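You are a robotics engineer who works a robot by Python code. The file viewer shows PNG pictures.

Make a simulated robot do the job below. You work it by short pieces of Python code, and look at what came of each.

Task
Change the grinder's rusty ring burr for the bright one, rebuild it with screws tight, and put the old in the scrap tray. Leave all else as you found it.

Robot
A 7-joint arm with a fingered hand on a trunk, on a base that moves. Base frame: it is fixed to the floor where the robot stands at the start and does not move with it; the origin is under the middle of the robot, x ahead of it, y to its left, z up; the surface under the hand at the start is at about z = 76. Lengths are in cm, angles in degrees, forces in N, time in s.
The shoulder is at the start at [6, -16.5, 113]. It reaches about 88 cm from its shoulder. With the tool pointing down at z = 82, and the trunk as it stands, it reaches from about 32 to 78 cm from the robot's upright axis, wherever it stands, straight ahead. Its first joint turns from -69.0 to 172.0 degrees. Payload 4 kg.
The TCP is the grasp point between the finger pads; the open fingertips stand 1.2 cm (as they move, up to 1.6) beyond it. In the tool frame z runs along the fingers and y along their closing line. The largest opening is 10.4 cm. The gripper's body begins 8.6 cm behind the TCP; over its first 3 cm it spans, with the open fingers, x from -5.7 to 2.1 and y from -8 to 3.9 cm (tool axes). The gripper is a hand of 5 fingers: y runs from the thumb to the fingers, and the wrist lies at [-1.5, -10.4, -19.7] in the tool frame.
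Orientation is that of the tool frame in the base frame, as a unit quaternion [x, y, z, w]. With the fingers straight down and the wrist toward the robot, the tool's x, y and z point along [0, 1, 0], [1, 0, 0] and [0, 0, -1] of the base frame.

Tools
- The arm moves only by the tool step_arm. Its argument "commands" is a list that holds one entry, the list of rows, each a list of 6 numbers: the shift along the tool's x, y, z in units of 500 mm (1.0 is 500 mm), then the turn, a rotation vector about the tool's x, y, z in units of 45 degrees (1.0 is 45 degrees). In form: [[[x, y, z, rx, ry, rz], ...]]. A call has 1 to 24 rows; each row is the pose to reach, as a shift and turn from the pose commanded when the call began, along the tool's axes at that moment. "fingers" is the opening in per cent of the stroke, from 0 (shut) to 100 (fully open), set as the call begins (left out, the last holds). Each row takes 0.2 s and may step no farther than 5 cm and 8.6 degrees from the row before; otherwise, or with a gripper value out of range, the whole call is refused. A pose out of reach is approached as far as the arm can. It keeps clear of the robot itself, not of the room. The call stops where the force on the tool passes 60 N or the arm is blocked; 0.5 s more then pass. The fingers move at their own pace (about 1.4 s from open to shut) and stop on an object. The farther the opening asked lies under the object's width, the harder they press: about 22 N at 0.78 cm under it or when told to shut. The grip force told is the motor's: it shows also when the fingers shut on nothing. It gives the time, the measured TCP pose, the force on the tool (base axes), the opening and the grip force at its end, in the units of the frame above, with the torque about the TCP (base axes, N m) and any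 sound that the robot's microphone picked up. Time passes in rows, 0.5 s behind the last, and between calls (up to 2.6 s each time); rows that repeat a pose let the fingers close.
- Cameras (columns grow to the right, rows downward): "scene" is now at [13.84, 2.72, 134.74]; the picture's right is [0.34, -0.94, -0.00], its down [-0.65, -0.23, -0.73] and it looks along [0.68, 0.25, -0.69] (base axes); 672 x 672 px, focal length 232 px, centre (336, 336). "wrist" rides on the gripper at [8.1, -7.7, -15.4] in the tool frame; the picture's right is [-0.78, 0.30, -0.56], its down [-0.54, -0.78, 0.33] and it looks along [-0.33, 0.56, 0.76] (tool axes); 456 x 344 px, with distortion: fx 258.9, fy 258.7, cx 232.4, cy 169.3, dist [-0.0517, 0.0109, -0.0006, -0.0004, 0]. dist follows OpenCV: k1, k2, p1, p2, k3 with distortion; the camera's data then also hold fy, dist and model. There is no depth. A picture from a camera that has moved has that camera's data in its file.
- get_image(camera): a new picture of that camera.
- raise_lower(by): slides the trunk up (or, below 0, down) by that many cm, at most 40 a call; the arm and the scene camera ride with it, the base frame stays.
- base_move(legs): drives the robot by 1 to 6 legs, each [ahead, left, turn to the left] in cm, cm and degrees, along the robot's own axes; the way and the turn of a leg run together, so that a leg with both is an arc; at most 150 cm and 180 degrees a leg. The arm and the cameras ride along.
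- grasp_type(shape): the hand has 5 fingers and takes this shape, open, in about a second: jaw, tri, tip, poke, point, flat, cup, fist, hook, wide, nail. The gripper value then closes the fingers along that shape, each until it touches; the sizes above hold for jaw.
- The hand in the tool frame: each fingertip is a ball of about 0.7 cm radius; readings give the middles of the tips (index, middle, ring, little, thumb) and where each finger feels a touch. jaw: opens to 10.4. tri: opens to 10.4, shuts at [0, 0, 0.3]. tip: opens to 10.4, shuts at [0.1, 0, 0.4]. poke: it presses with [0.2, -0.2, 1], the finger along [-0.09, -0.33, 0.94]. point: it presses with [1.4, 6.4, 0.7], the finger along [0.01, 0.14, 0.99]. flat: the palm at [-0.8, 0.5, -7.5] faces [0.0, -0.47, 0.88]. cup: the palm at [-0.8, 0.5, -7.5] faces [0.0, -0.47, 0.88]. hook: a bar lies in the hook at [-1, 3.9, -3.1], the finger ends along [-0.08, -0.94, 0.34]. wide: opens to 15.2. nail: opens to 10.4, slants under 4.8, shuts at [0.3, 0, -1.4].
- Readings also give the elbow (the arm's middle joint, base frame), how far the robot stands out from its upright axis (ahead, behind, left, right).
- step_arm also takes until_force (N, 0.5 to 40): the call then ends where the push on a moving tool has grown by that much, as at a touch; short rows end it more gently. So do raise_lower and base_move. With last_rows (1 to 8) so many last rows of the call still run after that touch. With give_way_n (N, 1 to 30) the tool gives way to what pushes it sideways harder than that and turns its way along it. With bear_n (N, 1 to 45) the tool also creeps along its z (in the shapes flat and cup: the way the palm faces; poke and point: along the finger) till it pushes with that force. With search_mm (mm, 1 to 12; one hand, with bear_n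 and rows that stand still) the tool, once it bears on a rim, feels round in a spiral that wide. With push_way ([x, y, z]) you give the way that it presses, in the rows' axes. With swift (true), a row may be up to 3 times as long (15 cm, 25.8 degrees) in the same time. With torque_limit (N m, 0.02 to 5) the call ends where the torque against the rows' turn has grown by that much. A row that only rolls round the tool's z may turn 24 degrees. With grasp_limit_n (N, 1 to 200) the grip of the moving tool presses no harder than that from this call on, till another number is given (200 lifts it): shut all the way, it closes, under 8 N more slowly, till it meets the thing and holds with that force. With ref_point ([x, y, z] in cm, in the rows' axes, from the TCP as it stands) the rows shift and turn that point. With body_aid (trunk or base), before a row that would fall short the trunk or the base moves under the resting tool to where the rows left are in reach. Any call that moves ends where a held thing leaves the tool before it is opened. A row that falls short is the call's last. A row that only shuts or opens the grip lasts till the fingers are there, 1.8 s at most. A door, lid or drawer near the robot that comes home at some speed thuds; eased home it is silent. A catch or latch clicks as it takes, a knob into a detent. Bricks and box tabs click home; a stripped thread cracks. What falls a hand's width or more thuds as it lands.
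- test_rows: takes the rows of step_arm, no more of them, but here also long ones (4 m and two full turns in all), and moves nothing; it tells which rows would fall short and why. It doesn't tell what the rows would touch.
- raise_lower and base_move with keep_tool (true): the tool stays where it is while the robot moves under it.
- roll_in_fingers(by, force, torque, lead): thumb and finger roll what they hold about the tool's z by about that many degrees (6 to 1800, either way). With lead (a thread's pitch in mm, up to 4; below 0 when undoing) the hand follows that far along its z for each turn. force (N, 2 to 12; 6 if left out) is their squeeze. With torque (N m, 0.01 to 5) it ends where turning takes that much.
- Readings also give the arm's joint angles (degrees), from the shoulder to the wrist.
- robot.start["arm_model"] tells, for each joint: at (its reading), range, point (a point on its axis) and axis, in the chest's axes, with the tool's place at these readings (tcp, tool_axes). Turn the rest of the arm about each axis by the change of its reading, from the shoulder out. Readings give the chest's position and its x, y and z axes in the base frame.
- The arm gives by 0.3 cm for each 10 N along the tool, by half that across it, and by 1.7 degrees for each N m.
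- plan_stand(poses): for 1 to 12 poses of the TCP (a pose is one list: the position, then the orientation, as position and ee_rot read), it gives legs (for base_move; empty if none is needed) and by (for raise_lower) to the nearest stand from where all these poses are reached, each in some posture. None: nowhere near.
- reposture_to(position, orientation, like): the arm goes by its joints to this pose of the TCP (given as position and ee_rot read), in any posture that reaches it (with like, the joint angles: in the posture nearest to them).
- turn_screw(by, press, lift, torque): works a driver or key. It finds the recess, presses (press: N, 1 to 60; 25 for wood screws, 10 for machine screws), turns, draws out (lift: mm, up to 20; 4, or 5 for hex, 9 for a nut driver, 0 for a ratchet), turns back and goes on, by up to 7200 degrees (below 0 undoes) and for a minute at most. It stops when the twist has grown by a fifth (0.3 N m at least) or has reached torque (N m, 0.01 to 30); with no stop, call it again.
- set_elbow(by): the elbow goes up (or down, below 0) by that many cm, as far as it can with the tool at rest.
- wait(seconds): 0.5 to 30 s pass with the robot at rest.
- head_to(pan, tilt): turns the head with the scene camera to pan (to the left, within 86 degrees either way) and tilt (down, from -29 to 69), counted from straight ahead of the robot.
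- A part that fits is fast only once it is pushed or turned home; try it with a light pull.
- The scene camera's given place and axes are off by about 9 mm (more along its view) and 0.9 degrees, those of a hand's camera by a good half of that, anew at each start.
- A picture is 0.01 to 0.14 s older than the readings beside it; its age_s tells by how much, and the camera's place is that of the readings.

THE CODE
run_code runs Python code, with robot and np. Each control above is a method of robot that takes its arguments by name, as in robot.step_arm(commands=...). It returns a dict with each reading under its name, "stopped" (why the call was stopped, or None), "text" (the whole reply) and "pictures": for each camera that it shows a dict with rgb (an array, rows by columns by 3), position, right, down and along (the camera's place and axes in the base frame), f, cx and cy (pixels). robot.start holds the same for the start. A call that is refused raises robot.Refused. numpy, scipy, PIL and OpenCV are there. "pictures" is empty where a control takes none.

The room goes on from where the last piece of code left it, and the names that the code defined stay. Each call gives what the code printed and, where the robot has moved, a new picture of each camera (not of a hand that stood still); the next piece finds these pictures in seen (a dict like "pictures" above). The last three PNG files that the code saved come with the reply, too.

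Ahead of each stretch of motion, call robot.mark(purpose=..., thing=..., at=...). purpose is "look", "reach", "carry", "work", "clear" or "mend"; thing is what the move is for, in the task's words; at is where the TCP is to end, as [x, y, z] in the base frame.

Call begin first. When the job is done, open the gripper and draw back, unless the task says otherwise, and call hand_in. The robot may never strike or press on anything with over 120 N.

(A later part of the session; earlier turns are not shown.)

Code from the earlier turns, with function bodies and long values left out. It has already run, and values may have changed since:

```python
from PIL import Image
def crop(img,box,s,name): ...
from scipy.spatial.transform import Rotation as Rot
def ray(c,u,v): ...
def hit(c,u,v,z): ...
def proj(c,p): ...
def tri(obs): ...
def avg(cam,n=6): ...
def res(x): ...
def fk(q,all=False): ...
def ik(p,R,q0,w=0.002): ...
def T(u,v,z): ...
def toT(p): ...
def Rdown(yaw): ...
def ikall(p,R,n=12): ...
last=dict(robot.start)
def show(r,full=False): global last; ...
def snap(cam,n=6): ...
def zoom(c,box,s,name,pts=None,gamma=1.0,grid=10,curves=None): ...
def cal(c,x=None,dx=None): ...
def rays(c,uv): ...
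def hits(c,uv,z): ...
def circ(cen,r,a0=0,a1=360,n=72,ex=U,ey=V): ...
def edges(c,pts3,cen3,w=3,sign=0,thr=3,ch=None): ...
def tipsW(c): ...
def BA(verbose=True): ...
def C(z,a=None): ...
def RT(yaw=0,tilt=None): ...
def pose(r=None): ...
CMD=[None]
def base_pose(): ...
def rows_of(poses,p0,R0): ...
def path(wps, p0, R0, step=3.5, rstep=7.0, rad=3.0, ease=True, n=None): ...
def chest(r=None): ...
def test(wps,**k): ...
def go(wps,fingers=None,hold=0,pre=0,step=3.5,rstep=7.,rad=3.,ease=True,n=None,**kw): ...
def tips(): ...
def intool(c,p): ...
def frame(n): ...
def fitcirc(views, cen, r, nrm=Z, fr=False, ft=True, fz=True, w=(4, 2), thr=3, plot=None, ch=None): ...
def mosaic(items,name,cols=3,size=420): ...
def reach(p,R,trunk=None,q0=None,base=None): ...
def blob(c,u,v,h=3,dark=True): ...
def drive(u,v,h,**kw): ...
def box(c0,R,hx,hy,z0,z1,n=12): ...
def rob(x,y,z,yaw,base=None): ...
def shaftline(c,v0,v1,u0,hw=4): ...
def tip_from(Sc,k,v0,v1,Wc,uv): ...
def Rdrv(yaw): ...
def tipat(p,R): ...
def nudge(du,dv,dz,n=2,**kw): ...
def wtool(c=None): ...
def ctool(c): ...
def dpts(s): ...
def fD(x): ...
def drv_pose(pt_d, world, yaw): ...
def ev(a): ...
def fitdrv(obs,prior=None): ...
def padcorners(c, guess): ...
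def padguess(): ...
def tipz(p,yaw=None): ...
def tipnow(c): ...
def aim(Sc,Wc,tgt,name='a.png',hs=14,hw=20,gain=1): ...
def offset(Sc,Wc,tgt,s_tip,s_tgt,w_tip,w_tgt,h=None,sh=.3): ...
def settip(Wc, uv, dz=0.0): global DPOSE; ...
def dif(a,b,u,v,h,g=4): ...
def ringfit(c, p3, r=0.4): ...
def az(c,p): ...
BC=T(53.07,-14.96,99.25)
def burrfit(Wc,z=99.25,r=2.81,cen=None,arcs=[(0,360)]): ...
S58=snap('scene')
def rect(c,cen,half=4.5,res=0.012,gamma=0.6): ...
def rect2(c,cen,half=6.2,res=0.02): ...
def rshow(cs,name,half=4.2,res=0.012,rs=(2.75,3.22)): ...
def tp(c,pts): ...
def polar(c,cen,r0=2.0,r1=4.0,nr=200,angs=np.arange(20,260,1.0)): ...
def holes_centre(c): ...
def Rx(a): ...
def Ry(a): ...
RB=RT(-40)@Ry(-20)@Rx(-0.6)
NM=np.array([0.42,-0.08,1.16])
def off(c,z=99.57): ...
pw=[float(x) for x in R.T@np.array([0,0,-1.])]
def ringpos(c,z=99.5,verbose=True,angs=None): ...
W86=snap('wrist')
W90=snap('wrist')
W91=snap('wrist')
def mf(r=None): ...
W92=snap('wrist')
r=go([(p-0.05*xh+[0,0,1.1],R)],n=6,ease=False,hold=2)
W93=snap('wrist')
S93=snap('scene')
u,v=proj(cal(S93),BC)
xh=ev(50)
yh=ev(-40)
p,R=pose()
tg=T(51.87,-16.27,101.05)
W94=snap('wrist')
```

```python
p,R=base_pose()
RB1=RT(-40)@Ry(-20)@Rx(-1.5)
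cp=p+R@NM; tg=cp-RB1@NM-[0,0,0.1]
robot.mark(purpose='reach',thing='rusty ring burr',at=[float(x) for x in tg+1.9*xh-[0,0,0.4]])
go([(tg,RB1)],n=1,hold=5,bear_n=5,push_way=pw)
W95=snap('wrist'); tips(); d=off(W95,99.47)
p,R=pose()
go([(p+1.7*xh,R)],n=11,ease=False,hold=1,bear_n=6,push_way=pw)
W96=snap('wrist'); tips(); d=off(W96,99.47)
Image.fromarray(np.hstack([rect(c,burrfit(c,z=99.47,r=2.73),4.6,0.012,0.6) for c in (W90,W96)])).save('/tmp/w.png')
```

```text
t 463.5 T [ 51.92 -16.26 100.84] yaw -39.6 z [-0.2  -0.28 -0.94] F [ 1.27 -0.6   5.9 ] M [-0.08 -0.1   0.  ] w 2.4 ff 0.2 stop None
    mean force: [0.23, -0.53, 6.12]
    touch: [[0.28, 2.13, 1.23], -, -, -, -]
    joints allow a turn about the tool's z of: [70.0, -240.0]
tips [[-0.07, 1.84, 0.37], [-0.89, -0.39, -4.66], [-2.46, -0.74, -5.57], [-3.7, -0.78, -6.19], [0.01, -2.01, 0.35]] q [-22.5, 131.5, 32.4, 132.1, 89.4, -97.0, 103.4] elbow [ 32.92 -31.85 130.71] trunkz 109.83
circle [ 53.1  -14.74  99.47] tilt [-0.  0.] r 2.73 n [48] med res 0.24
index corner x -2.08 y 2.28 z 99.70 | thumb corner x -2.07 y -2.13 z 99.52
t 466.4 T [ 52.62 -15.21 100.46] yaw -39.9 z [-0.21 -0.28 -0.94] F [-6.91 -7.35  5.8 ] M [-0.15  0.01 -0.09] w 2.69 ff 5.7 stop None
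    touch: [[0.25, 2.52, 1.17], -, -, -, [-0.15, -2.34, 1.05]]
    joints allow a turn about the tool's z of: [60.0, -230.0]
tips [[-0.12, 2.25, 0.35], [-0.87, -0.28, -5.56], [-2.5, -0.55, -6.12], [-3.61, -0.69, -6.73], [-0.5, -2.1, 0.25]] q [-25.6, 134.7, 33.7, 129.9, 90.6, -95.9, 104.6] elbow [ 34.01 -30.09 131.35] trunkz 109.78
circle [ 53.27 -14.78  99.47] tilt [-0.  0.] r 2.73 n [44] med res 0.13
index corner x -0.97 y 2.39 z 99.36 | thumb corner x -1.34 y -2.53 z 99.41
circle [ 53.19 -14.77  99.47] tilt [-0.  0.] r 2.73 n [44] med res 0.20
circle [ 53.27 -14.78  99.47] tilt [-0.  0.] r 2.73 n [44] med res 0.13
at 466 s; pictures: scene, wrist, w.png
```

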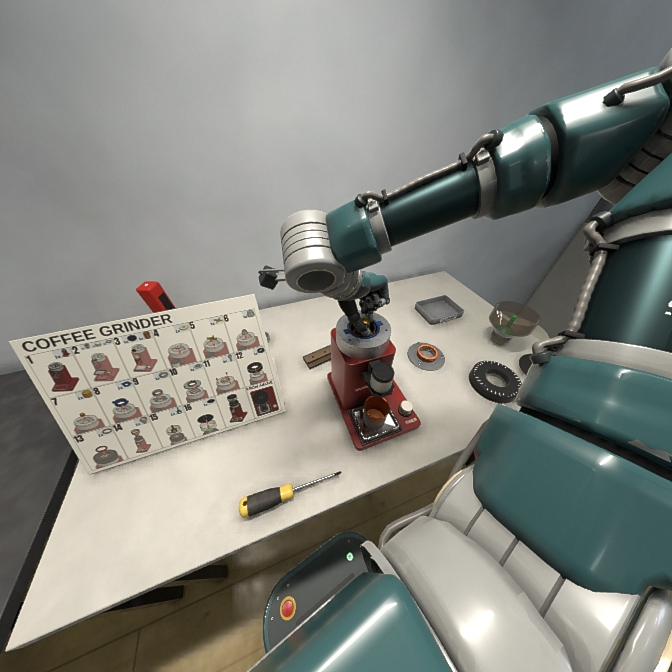

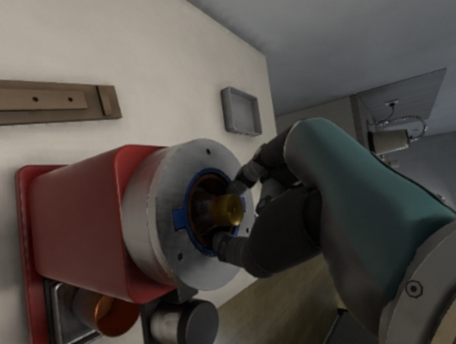

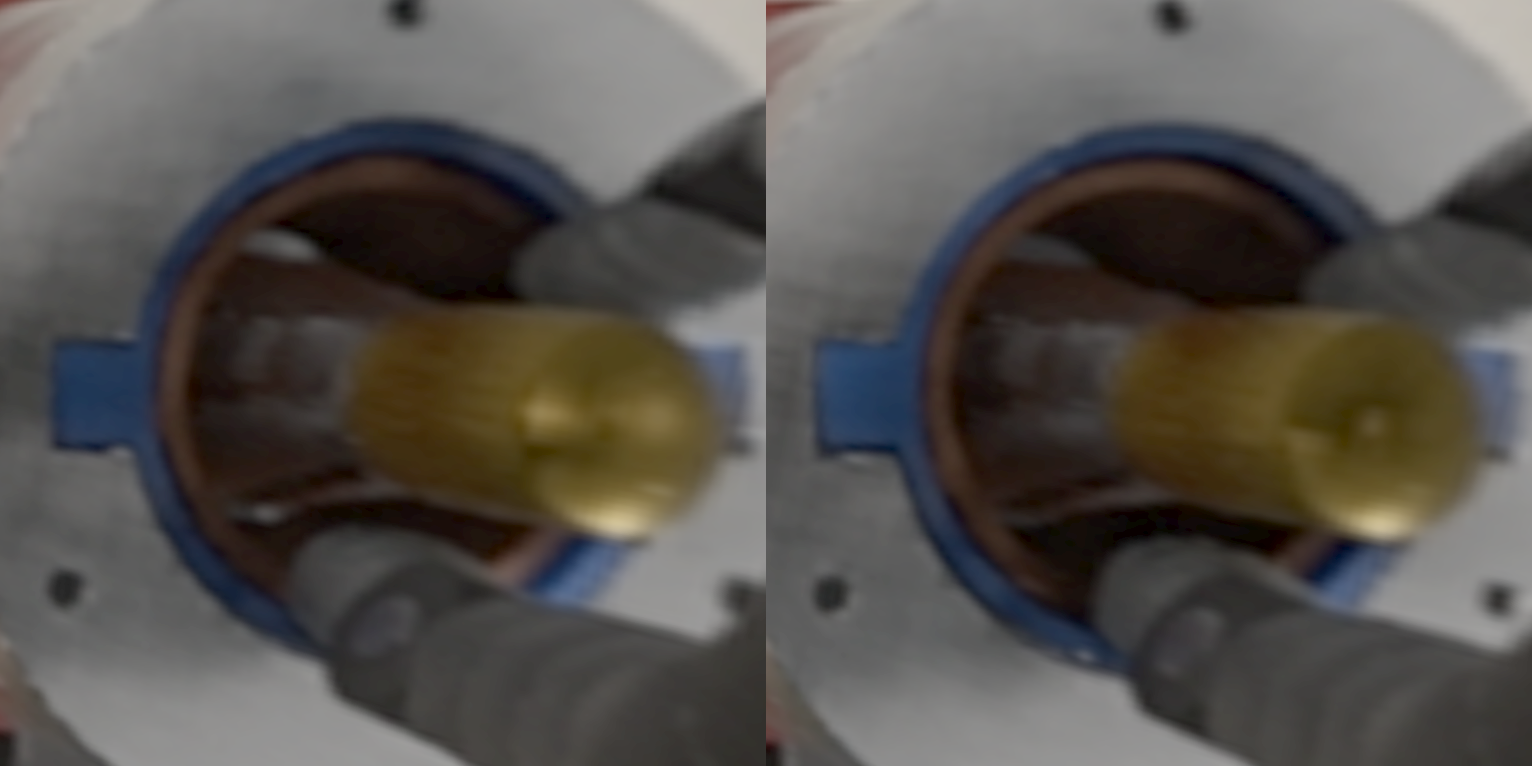

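```python
p,R=pose(); CMD[0]=None
r=go([(p+0.15*xh,R)],n=2,ease=False,hold=3,bear_n=3.5,push_way=pw); mf(r)
W97=snap('wrist'); tips(); d=off(W97,99.47)
Image.fromarray(np.hstack([rect(c,burrfit(c,z=99.47,r=2.73),4.6,0.012,0.6) for c in (W90,W97)])).save('/tmp/w.png')
```

```text
t 467.6 T [ 52.66 -15.18 100.46] yaw -39.9 z [-0.21 -0.28 -0.94] F [-7.43 -9.87  3.4 ] M [-0.16  0.01 -0.02] w 2.67 ff 6.1 stop None
    mean force: [-2.36, -10.59, 3.12]
    touch: [[0.27, 2.55, 1.2], -, -, -, [-0.34, -2.46, 1.06]]
    joints allow a turn about the tool's z of: [60.0, -230.0]
mean force x -10.8 y 0.4 z 3.1
tips [[-0.12, 2.25, 0.35], [-0.88, -0.24, -5.9], [-2.45, -0.38, -6.51], [-3.62, -0.57, -6.98], [-0.5, -2.1, 0.25]] q [-25.6, 134.9, 33.8, 129.8, 90.7, -95.9, 104.6] elbow [ 33.94 -29.61 131.94] trunkz 109.77
circle [ 53.27 -14.77  99.47] tilt [-0.  0.] r 2.73 n [45] med res 0.15
index corner x -0.93 y 2.42 z 99.36 | thumb corner x -1.30 y -2.50 z 99.41
circle [ 53.19 -14.77  99.47] tilt [-0.  0.] r 2.73 n [44] med res 0.20
circle [ 53.27 -14.77  99.47] tilt [-0.  0.] r 2.73 n [45] med res 0.15
at 468 s; pictures: scene, wrist, w.png
```

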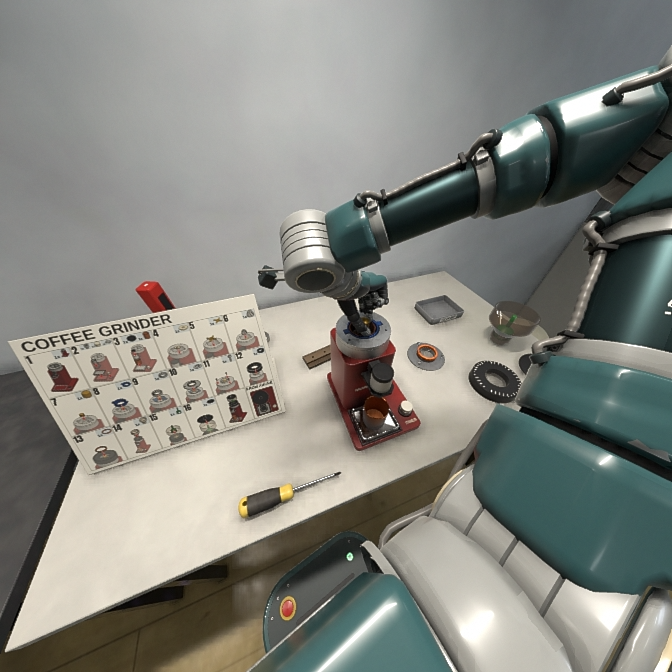

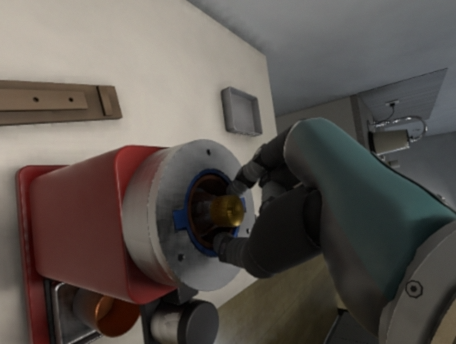

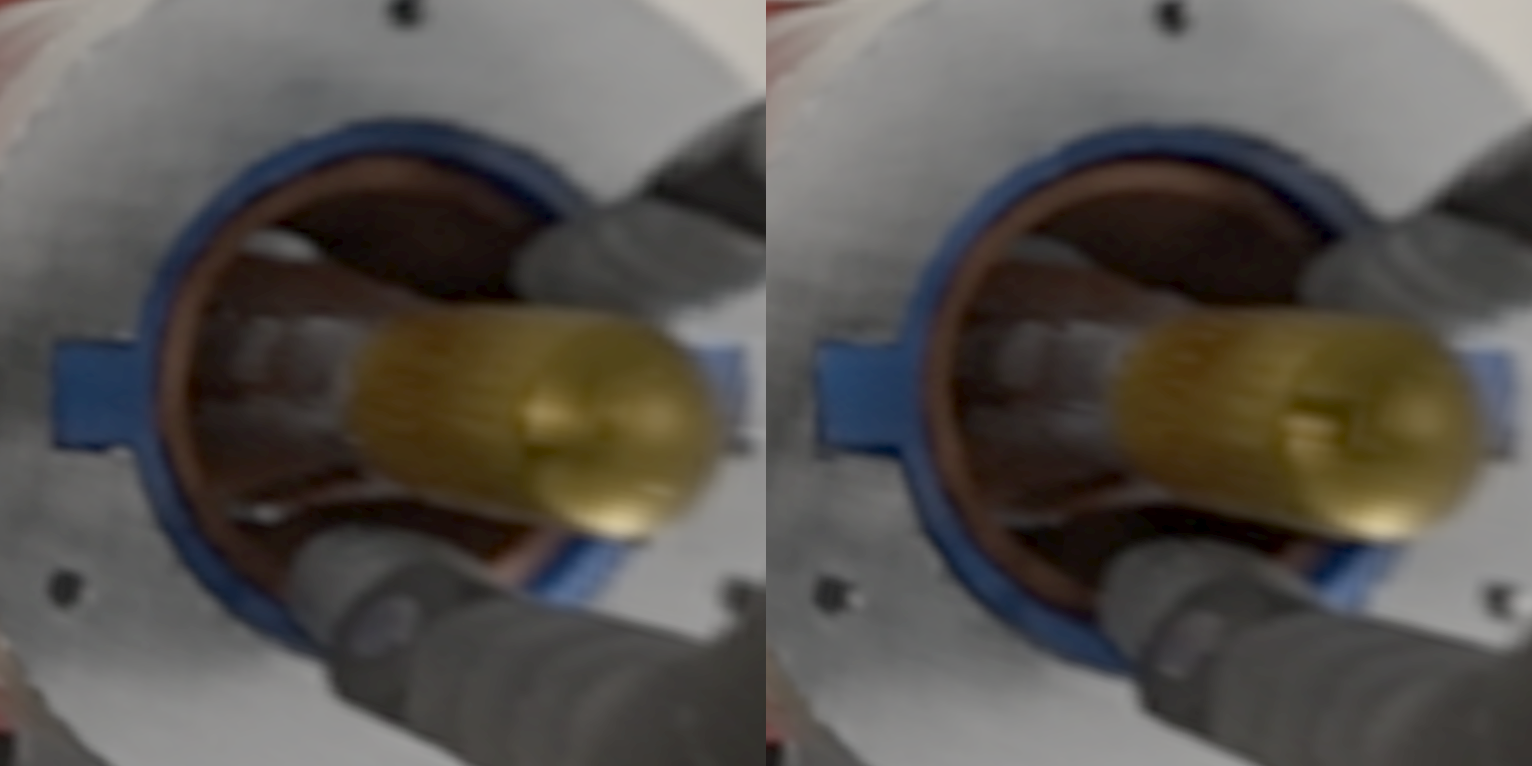

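```python
p,R=pose(); CMD[0]=None
ct=p+R@np.array([-0.2,-2.45,1.1]); Rz=Rot.from_euler('z',12,degrees=True).as_matrix()
p2=ct+Rz@(p-ct)-0.1*xh; R2=Rz@R
r=go([(p2,R2)],n=8,ease=False,hold=2,bear_n=5,push_way=pw)
xh=ev(62); yh=ev(-28); mf(r)
W98=snap('wrist'); tips(); d=off(W98,99.47)
Image.fromarray(np.hstack([rect(c,burrfit(c,z=99.47,r=2.73),4.6,0.012,0.6) for c in (W97,W98)])).save('/tmp/w.png')
```

```text
t 469.8 T [ 52.97 -14.69 100.36] yaw -27.7 z [-0.14 -0.32 -0.94] F [-3.03 -8.52  5.7 ] M [-0.12  0.05 -0.04] w 2.72 ff 6.2 stop None
    mean force: [0.31, -7.75, 5.36]
    touch: [[0.25, 2.53, 1.26], -, -, -, [-0.29, -2.51, 1.12]]
    joints allow a turn about the tool's z of: [70.0, -220.0]
mean force x -7.7 y 0.7 z 5.4
tips [[-0.11, 2.38, 0.36], [-0.88, -0.24, -5.9], [-2.45, -0.38, -6.51], [-3.62, -0.57, -6.98], [-0.59, -2.13, 0.25]] q [-23.3, 131.7, 33.6, 133.9, 84.7, -92.0, 96.3] elbow [ 32.95 -31.52 130.71] trunkz 109.82
circle [ 53.17 -14.6   99.47] tilt [0. 0.] r 2.73 n [42] med res 0.18
index corner x -0.38 y 2.62 z 99.27 | thumb corner x -0.86 y -2.46 z 99.33
circle [ 53.27 -14.77  99.47] tilt [-0.  0.] r 2.73 n [45] med res 0.15
circle [ 53.17 -14.6   99.47] tilt [0. 0.] r 2.73 n [42] med res 0.18
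at 470 s; pictures: scene, wrist, w.png
```

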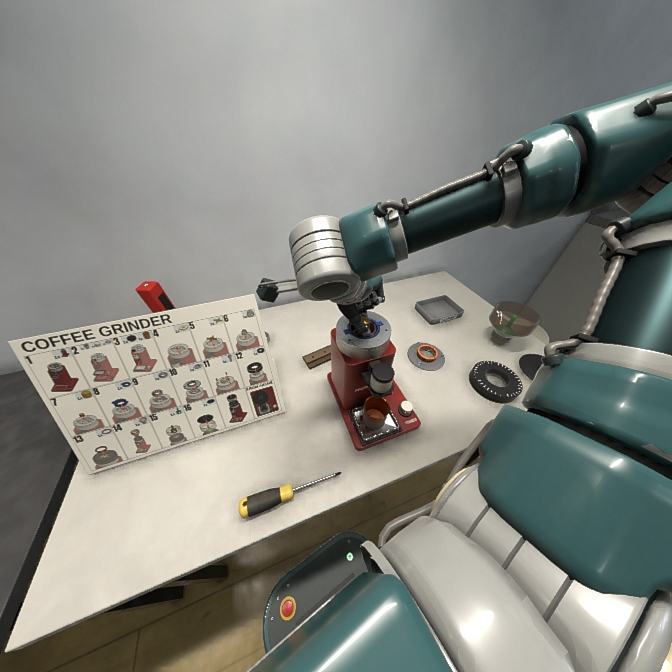

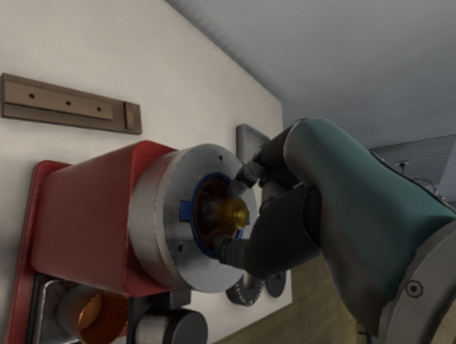

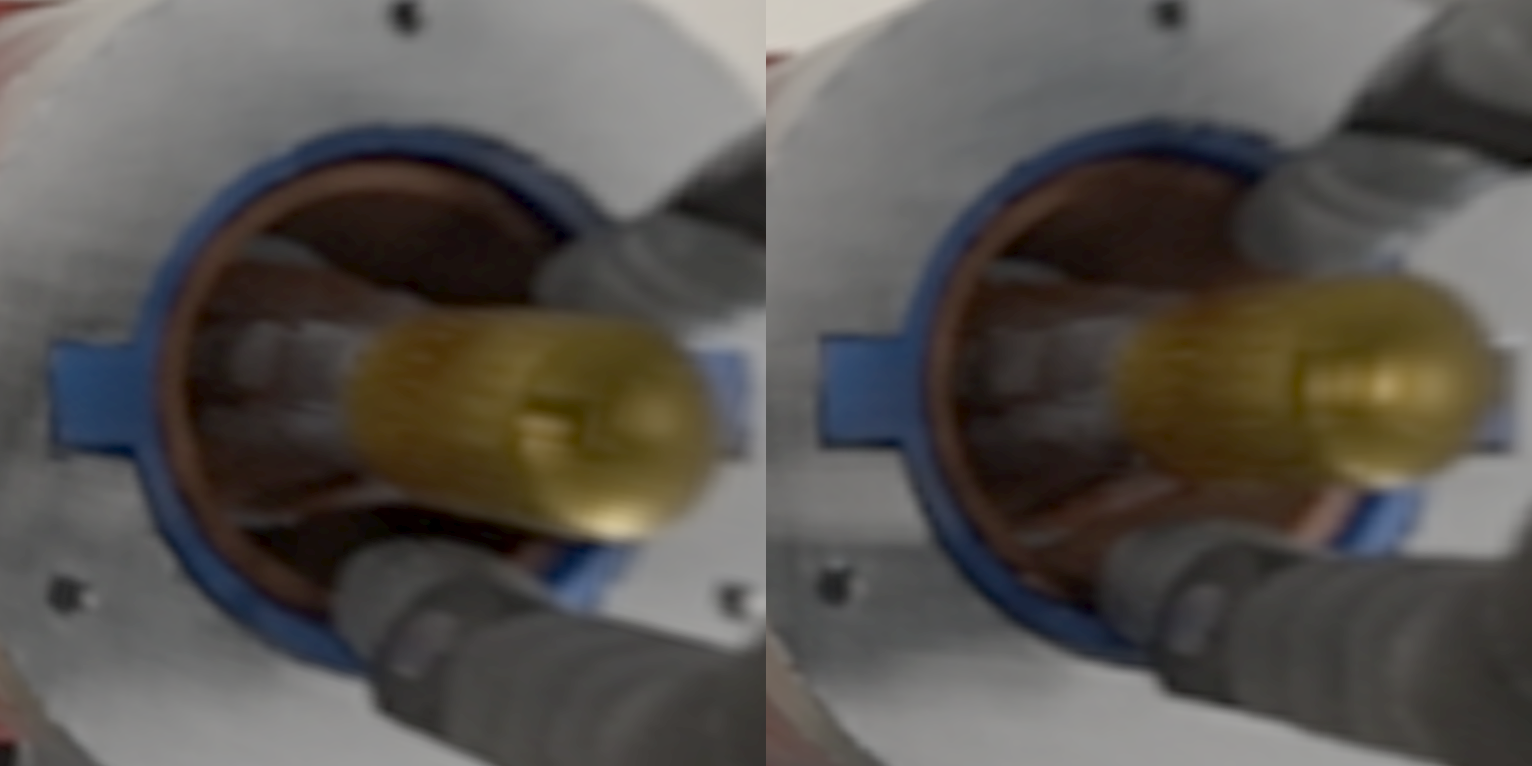

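```python
p,R=pose(); CMD[0]=None
ct=p+R@np.array([-0.2,-2.5,1.1]); Rz=Rot.from_euler('z',15,degrees=True).as_matrix()
p2=ct+Rz@(p-ct)-0.2*xh; R2=Rz@R
r=go([(p2,R2)],n=10,ease=False,hold=2,bear_n=5.5,push_way=pw)
xh=ev(77); yh=ev(-13); mf(r)
W99=snap('wrist'); tips(); d=off(W99,99.47)
Image.fromarray(np.hstack([rect(c,burrfit(c,z=99.47,r=2.73),4.6,0.012,0.6) for c in (W98,W99)])).save('/tmp/w.png')
```

```text
t 472.4 T [ 53.04 -14.5  100.44] yaw -13.2 z [-0.05 -0.35 -0.94] F [ -4.23 -12.93   5.3 ] M [-0.15 -0.02 -0.18] w 2.78 ff 5.6 stop None
    mean force: [2.2, -13.9, 5.23]
    touch: [[0.09, 2.83, 1.24], -, -, -, [-0.28, -2.5, 1.05]]
    joints allow a turn about the tool's z of: [80.0, -220.0]
mean force x -14.0 y -0.8 z 5.2
tips [[-0.05, 2.51, 0.48], [-0.88, -0.24, -5.9], [-2.52, -0.38, -6.63], [-3.62, -0.57, -6.98], [-0.59, -2.13, 0.25]] q [-19.6, 126.3, 32.4, 138.4, 78.3, -87.2, 84.9] elbow [ 31.27 -34.12 128.9 ] trunkz 109.75
circle [ 53.25 -14.79  99.47] tilt [-0.  0.] r 2.73 n [32] med res 0.24
index corner x 0.02 y 2.62 z 99.23 | thumb corner x -0.43 y -2.60 z 99.40
circle [ 53.17 -14.6   99.47] tilt [0. 0.] r 2.73 n [42] med res 0.18
circle [ 53.25 -14.79  99.47] tilt [-0.  0.] r 2.73 n [32] med res 0.24
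at 472 s; pictures: scene, wrist, w.png
```

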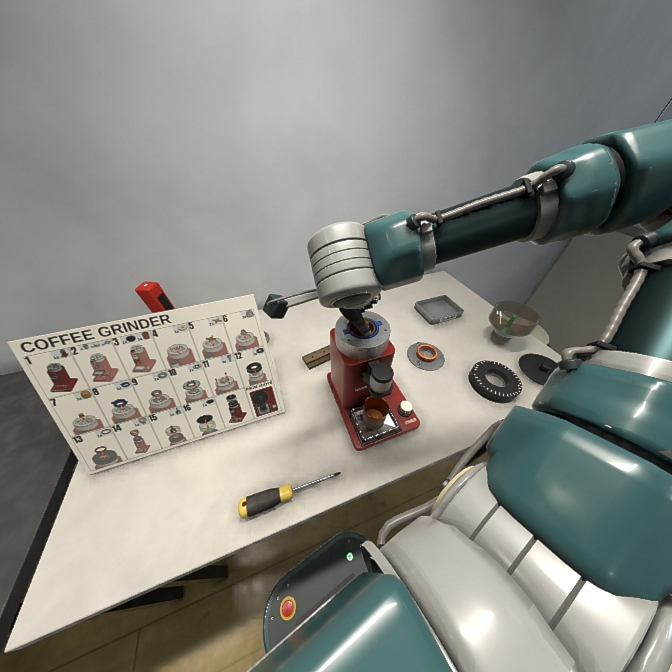

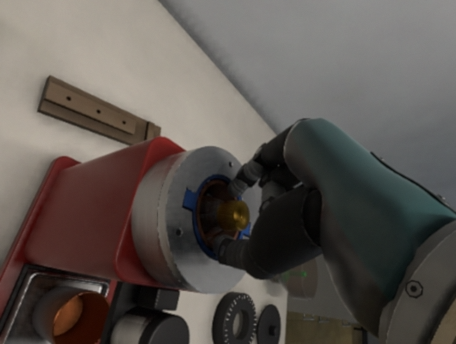

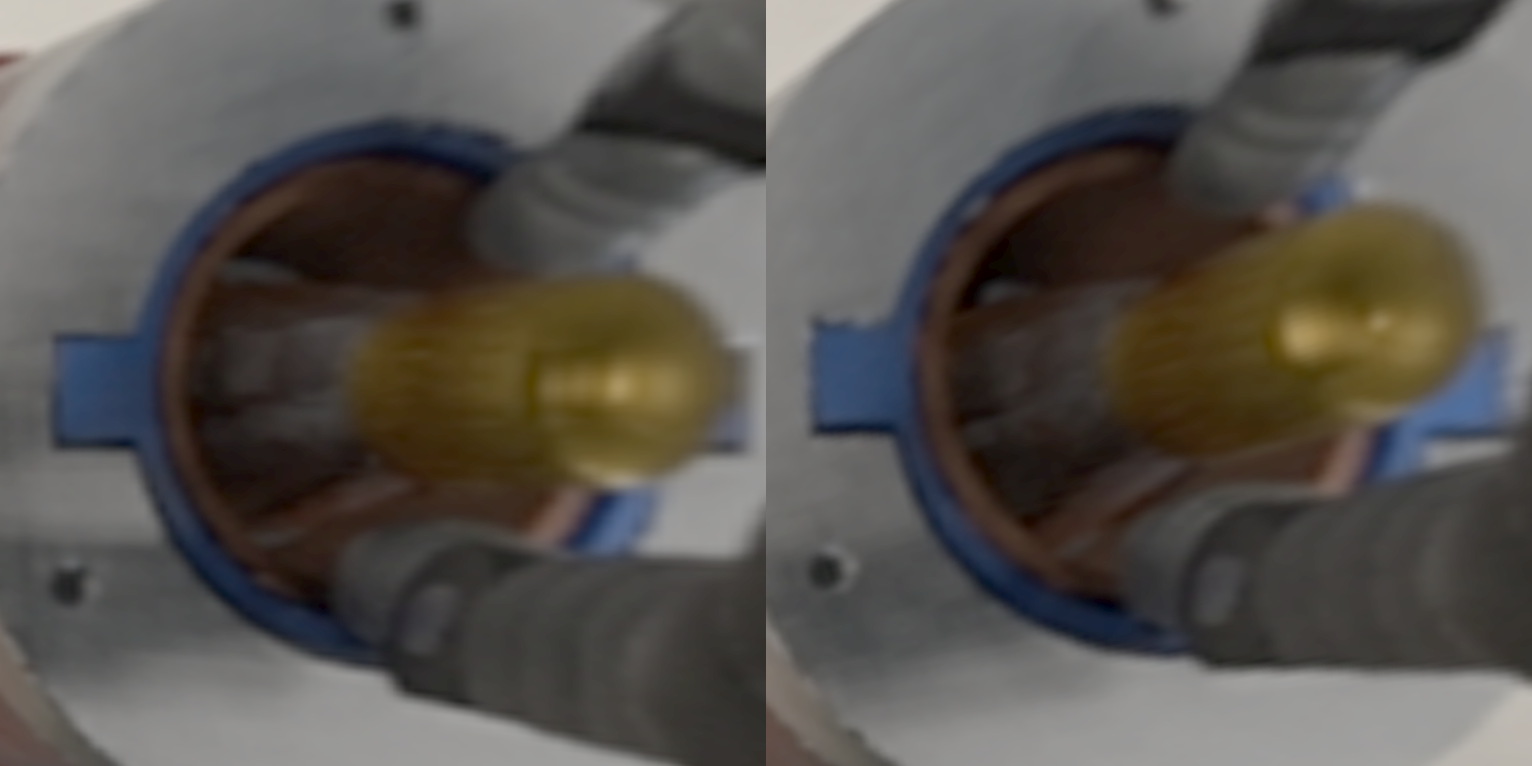

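```python
p,R=pose(); CMD[0]=None
ci=p+R@np.array([0.15,2.75,1.2]); Rz=Rot.from_euler('z',3.5,degrees=True).as_matrix()
p2=ci+Rz@(p-ci)-0.85*xh; R2=Rz@R
r=go([(p2,R2)],n=4,ease=False,hold=3)
xh=ev(80.5); yh=ev(-9.5); mf(r)
W100=snap('wrist'); S100=snap('scene'); tips(); d=off(W100,99.47)
Image.fromarray(np.hstack([rect(c,burrfit(c,z=99.47,r=2.73),4.6,0.012,0.6) for c in (W99,W100)])).save('/tmp/w.png')
mosaic([(S58,375,385,70),(S100,375,385,70)],'/tmp/s.png',cols=2,size=700)
```

```text
t 473.9 T [ 52.92 -14.83 100.56] yaw -9.3 z [-0.02 -0.34 -0.94] F [-0.99  0.47  6.1 ] M [ 0.01  0.06 -0.05] w 2.88 ff 5.6 stop None
    mean force: [-0.89, 0.71, 6.64]
    touch: [[0.22, 2.61, 1.18], -, -, -, [0.09, -2.4, 1.14]]
    joints allow a turn about the tool's z of: [90.0, -240.0]
mean force x 0.9 y -0.7 z 6.6
tips [[-0.12, 2.49, 0.4], [-0.88, -0.24, -5.9], [-2.52, -0.38, -6.63], [-3.62, -0.57, -6.98], [-0.07, -2.3, 0.29]] q [-16.3, 121.4, 30.3, 139.9, 75.9, -86.2, 79.2] elbow [ 29.86 -36.   126.98] trunkz 109.74
circle [ 53.13 -14.69  99.47] tilt [-0.  0.] r 2.73 n [42] med res 0.27
index corner x -0.39 y 2.68 z 99.45 | thumb corner x -0.37 y -2.68 z 99.29
circle [ 53.25 -14.79  99.47] tilt [-0.  0.] r 2.73 n [32] med res 0.24
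circle [ 53.13 -14.69  99.47] tilt [-0.  0.] r 2.73 n [42] med res 0.27
at 475 s; pictures: scene, wrist, w.png, s.png
```

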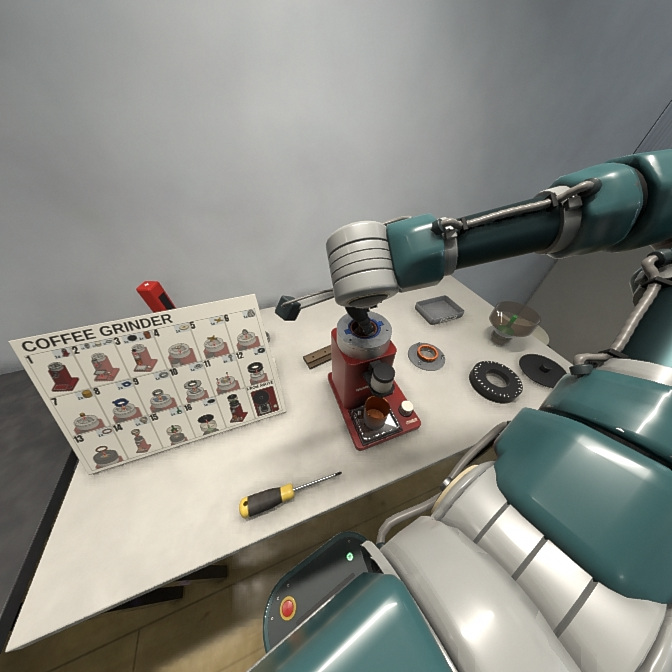

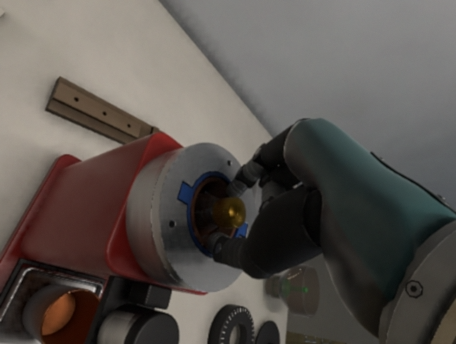

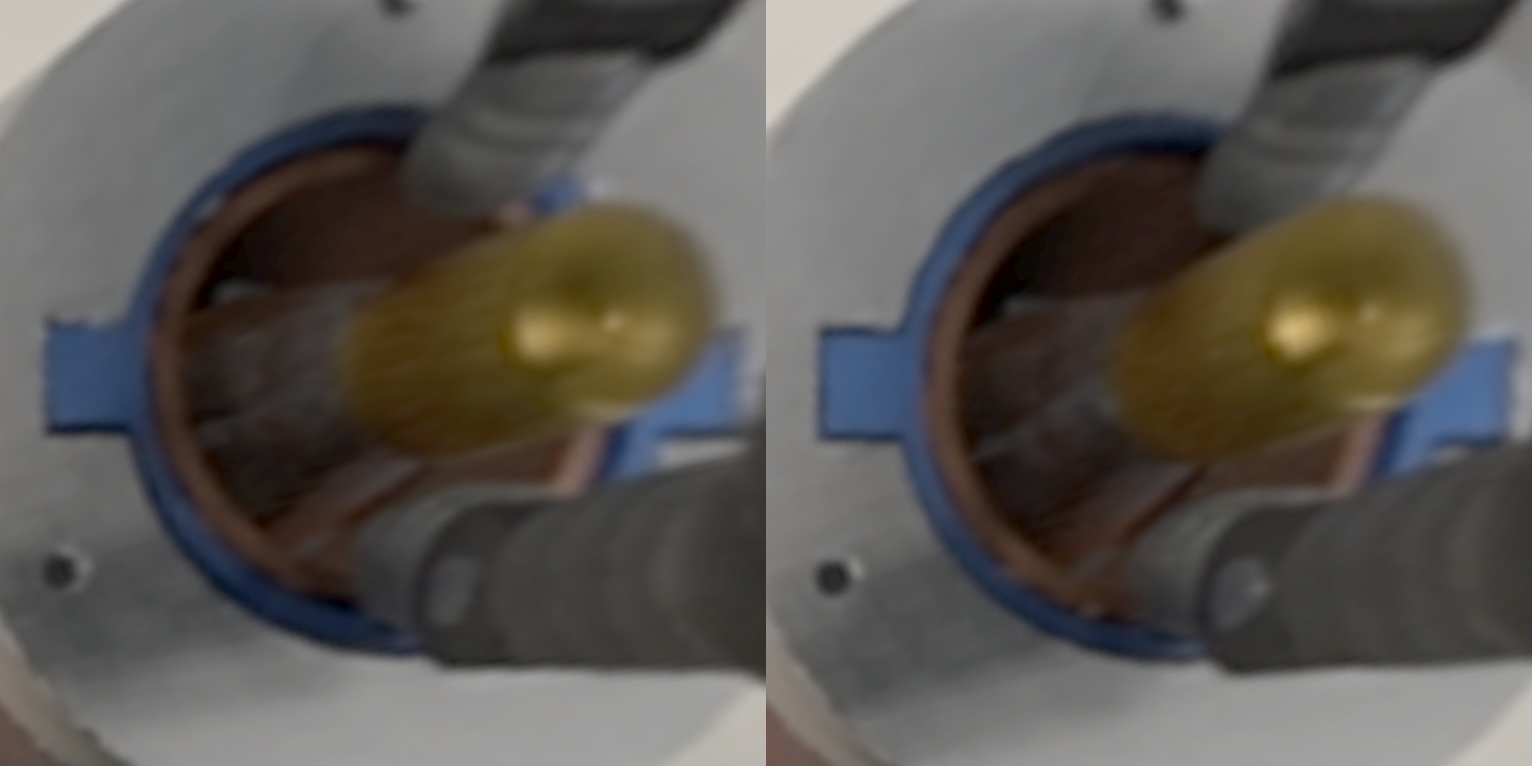

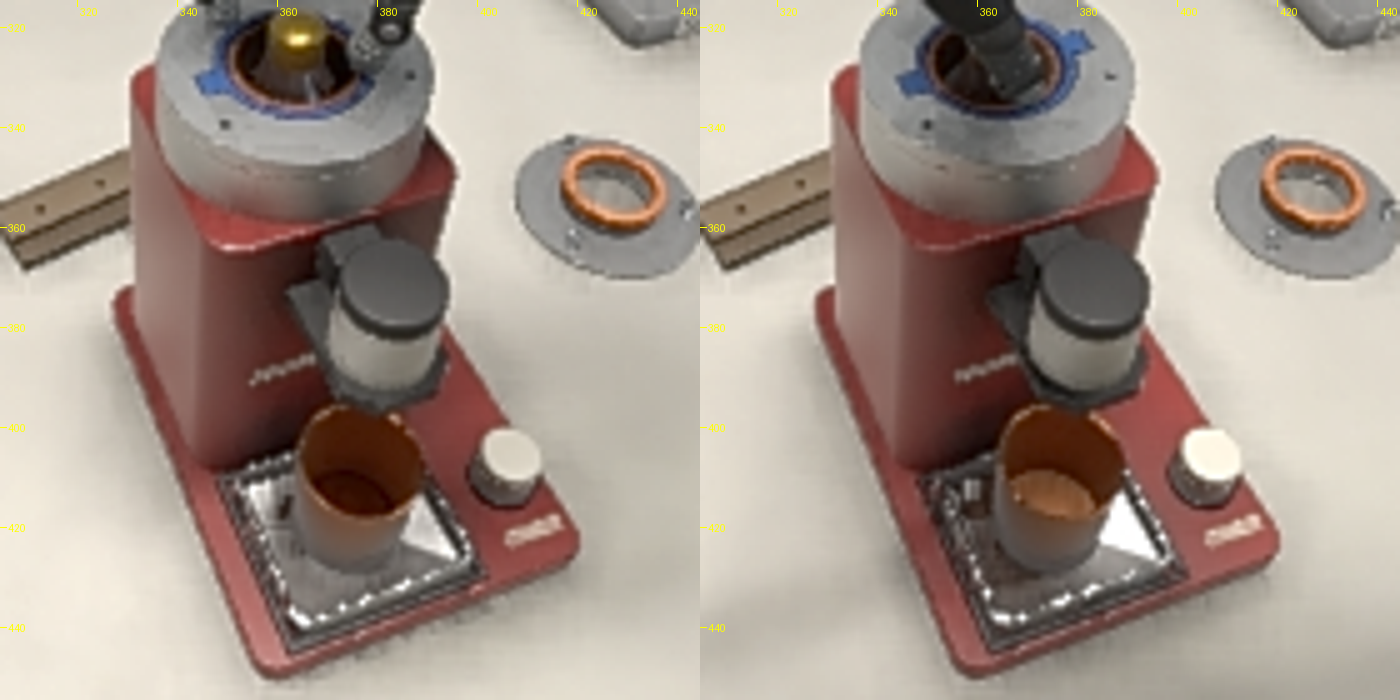

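```python
p,R=pose(); CMD[0]=None
ct=p+R@np.array([0.15,-2.5,1.14]); Rz=Rot.from_euler('z',7,degrees=True).as_matrix()
R2=Rz@R@Rx(-0.6); p2=ct-R2@np.array([0.15,-2.5,1.14])+0.5*xh
pw=[float(x) for x in R.T@np.array([0,0,-1.])]
r=go([(p2,R2)],n=6,ease=False,hold=2,bear_n=4,push_way=pw)
xh=ev(87.5); yh=ev(-2.5); mf(r)
W101=snap('wrist'); tips(); d=off(W101,99.47)
Image.fromarray(np.hstack([rect(c,burrfit(c,z=99.47,r=2.73),4.6,0.012,0.6) for c in (W100,W101)])).save('/tmp/w.png')
```

```text
t 476.4 T [ 53.07 -14.52 100.51] yaw -2.3 z [ 0.02 -0.35 -0.94] F [-0.55 -7.48  1.9 ] M [-0.11 -0.05 -0.03] w 2.78 ff 6.3 stop None
    mean force: [3.29, -7.8, 3.83]
    touch: [[0.16, 2.69, 1.26], -, -, -, [-0.33, -2.61, 1.08]]
    joints allow a turn about the tool's z of: [100.0, -240.0]
mean force x -8.5 y 0.0 z 3.8
tips [[-0.1, 2.42, 0.48], [-0.88, -0.24, -5.9], [-2.52, -0.38, -6.63], [-3.62, -0.57, -6.98], [-0.5, -2.33, 0.32]] q [-14.9, 119.1, 29.8, 141.6, 73.6, -83.6, 73.5] elbow [ 29.36 -36.78 126.11] trunkz 109.67
circle [ 53.07 -14.68  99.47] tilt [0. 0.] r 2.73 n [38] med res 0.24
index corner x -0.09 y 2.81 z 99.33 | thumb corner x -0.47 y -2.51 z 99.35
circle [ 53.13 -14.69  99.47] tilt [-0.  0.] r 2.73 n [42] med res 0.27
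circle [ 53.07 -14.68  99.47] tilt [0. 0.] r 2.73 n [38] med res 0.24
at 476 s; pictures: scene, wrist, w.png
```

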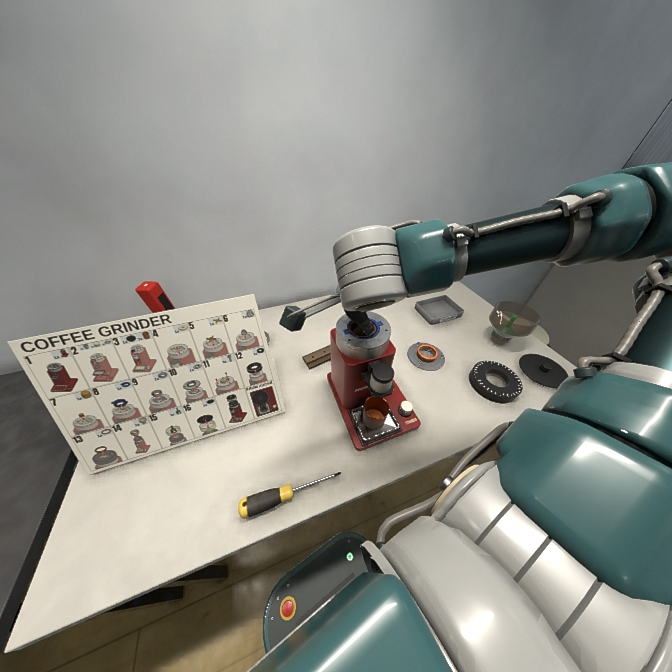

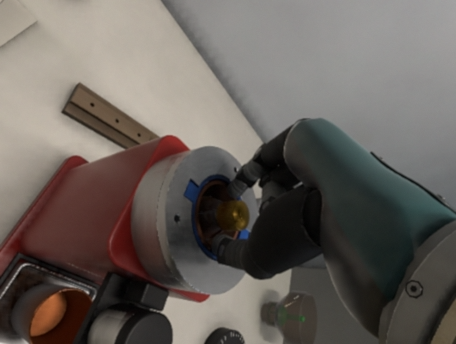

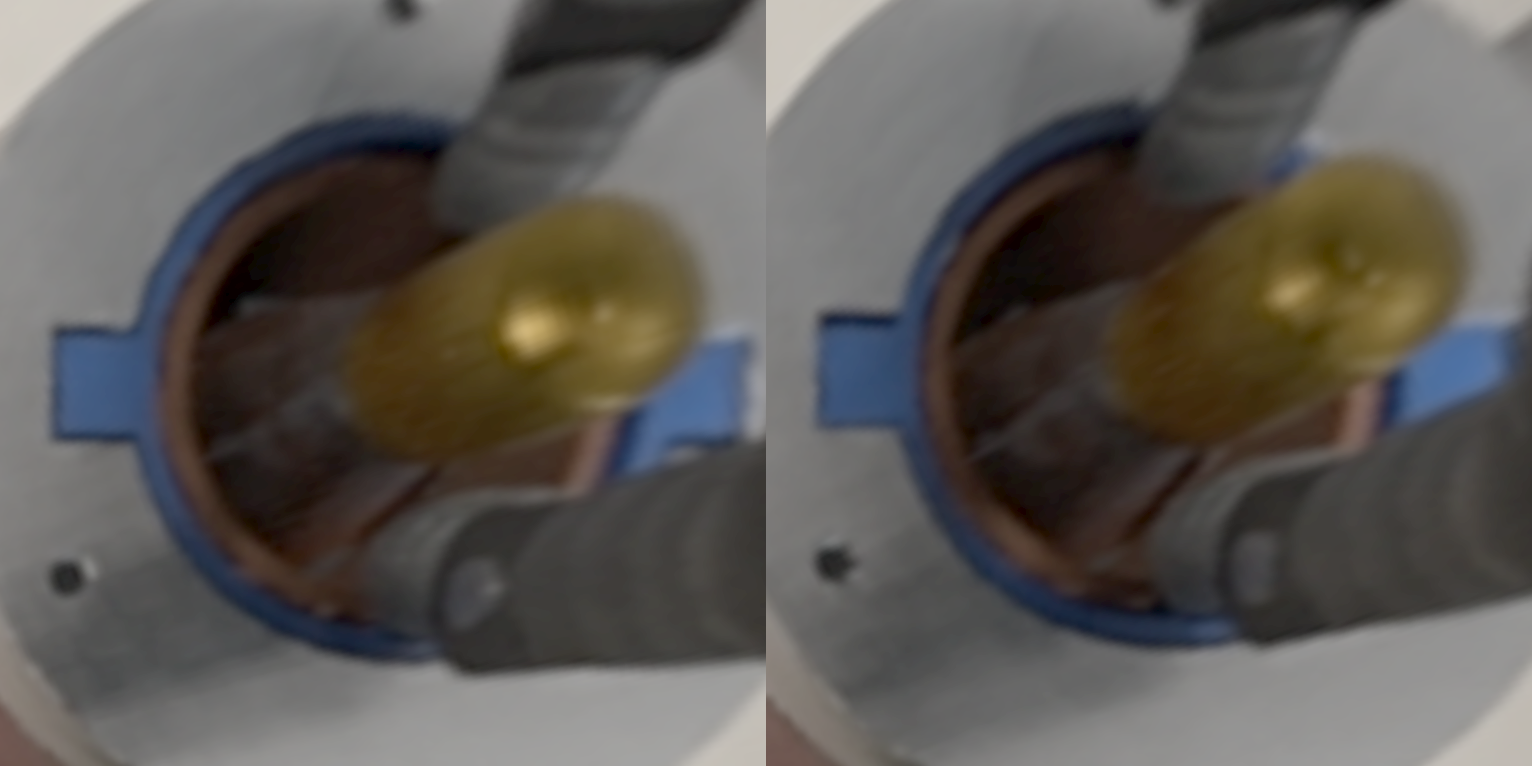

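```python
p,R=pose(); CMD[0]=None
ci=p+R@np.array([0.15,2.7,1.2]); Rz=Rot.from_euler('z',2.5,degrees=True).as_matrix()
p2=ci+Rz@(p-ci)-0.48*xh; R2=Rz@R
r=go([(p2,R2)],n=3,ease=False,hold=3)
xh=ev(90); yh=ev(0); mf(r)
W102=snap('wrist'); tips(); d=off(W102,99.47)
ce=burrfit(W102,z=99.47,r=2.73); cc=cal(W102); cv=[proj(cc,circ(ce,2.72,0,360,90)),proj(cc,circ(ce,3.25,0,360,90))]
for i,rb in ((0,0.6),(4,0.72)):
    bw=W102['tcp']+W102['R']@np.array(W102['tips'][i]); d_=bw-cc['position']; d_/=np.linalg.norm(d_); e1,e2=frame(d_); cv.append(proj(cc,circ(bw,rb,0,360,40,e1,e2)))
u,v=proj(cc,ce)
zoom(W102,(int(u)-50,int(v)-55,int(u)+50,int(v)+55),10,'/tmp/w.png',gamma=0.5,curves=cv)
```

```text
t 477.7 T [ 52.96 -14.57 100.52] yaw 0.6 z [ 0.04 -0.34 -0.94] F [-0.17 -0.36  4.3 ] M [-0.01  0.02 -0.03] w 2.83 ff 5.6 stop None
    mean force: [-0.54, 0.14, 4.21]
    touch: [[0.28, 2.78, 1.17], -, -, -, [-0.1, -2.62, 1.1]]
    joints allow a turn about the tool's z of: [100.0, -240.0]
mean force x 0.4 y -0.4 z 4.2
tips [[0.0, 2.37, 0.47], [-0.88, -0.24, -5.9], [-2.52, -0.38, -6.63], [-3.62, -0.57, -6.98], [-0.19, -2.31, 0.33]] q [-12.6, 115.7, 28.3, 142.1, 72.5, -83.1, 69.2] elbow [ 28.43 -37.94 124.64] trunkz 109.79
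circle [ 53.01 -14.72  99.47] tilt [0. 0.] r 2.73 n [35] med res 0.15
index corner x 0.03 y 2.71 z 99.32 | thumb corner x -0.19 y -2.54 z 99.24
circle [ 53.01 -14.72  99.47] tilt [0. 0.] r 2.73 n [35] med res 0.15
at 478 s; pictures: scene, wrist, w.png
```

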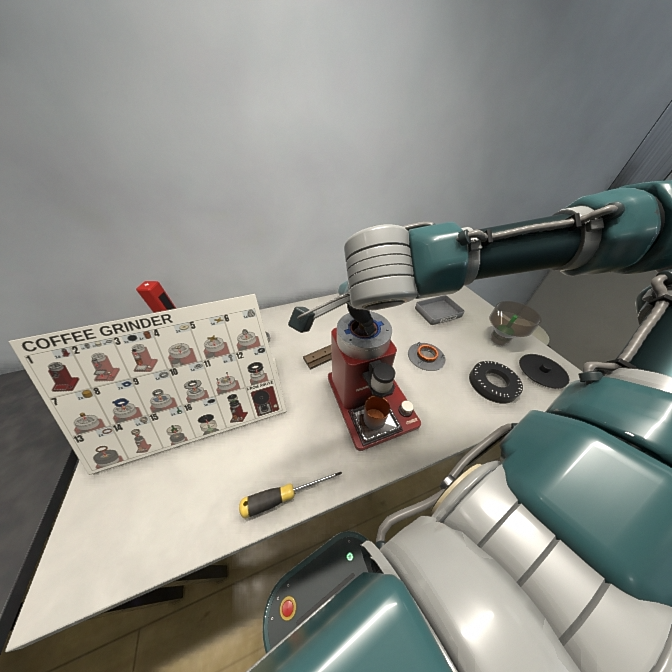

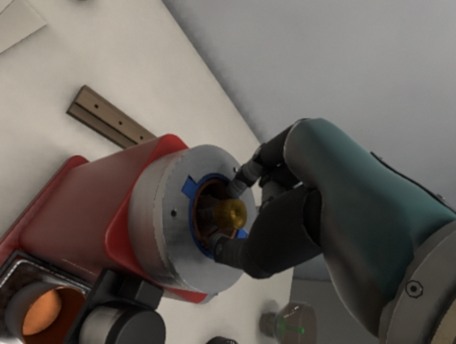

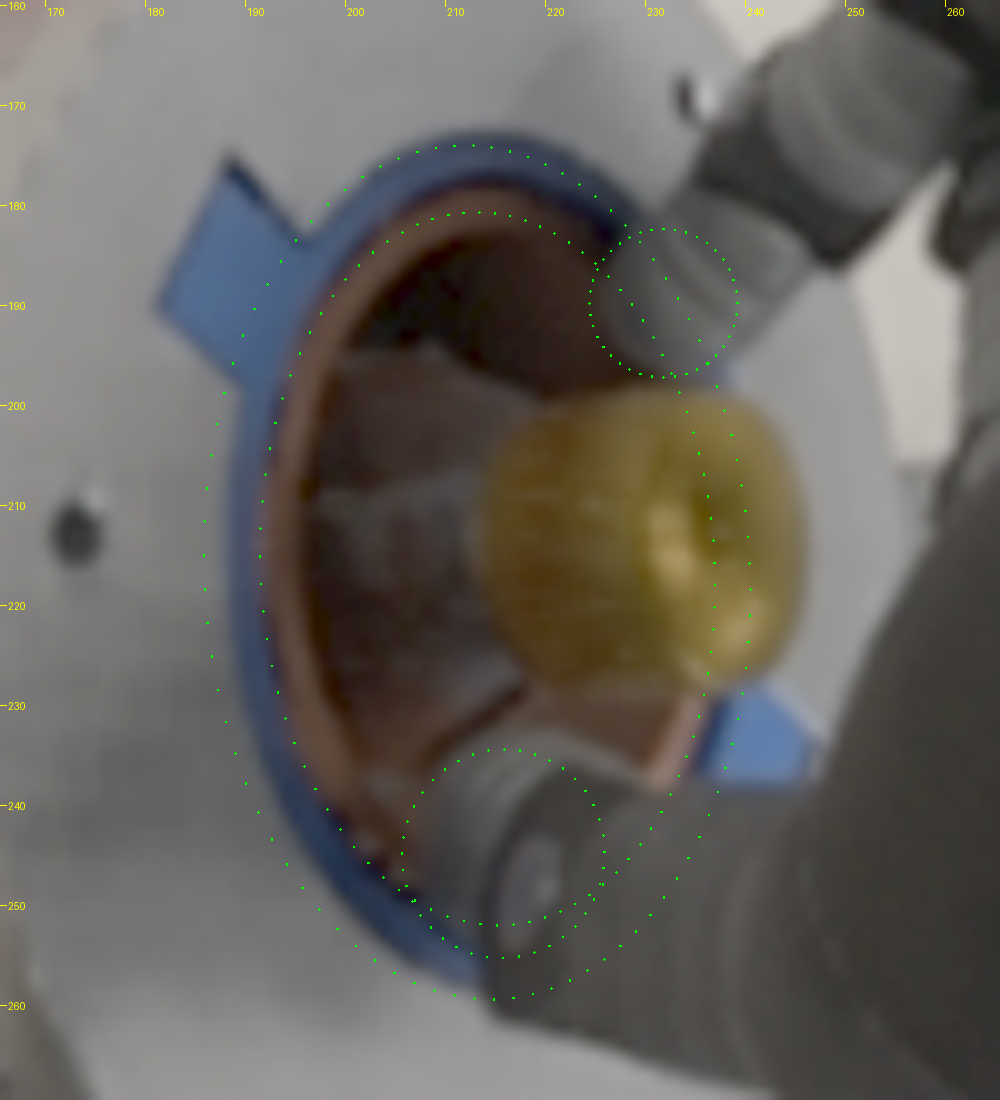

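```python
p,R=base_pose()
robot.mark(purpose='carry',thing='rusty ring burr',at=[float(x) for x in p+[0,0,4.5]])
r=go([(p-0.15*xh+[0,0,0.62],R)],n=4,ease=False,hold=2); mf(r)
W103=snap('wrist'); S103=snap('scene'); tips()
mosaic([(W102,214,215,55),(W103,214,215,55)],'/tmp/w.png',cols=2,size=900)
mosaic([(S100,364,327,35),(S103,364,327,35)],'/tmp/s.png',cols=2,size=700)
```

```text
t 479.2 T [ 52.9  -14.99 100.93] yaw 0.6 z [ 0.04 -0.34 -0.94] F [-0.37  0.39 -0.1 ] M [0.01 0.02 0.02] w 2.53 ff 0.0 stop stopped in row 6: the held thing left the tool; the commanded pose is now the measured one
    mean force: [-1.59, -1.1, -0.81]
    touch: [-, -, -, -, [0.31, -2.48, 1.18]]
    joints allow a turn about the tool's z of: [100.0, -230.0]
    stopped in row 6: the held thing left the tool; the commanded pose is now the measured one
mean force x -0.3 y -1.9 z -0.8
tips [[0.07, 2.06, 0.4], [-0.93, -0.38, -5.04], [-2.49, -0.68, -5.72], [-3.7, -0.86, -6.31], [-0.04, -2.15, 0.3]] q [-11.8, 115.4, 28.3, 141.9, 73.2, -83.4, 68.4] elbow [ 28.14 -37.98 124.27] trunkz 109.78
at 479 s; pictures: scene, wrist, w.png, s.png
```

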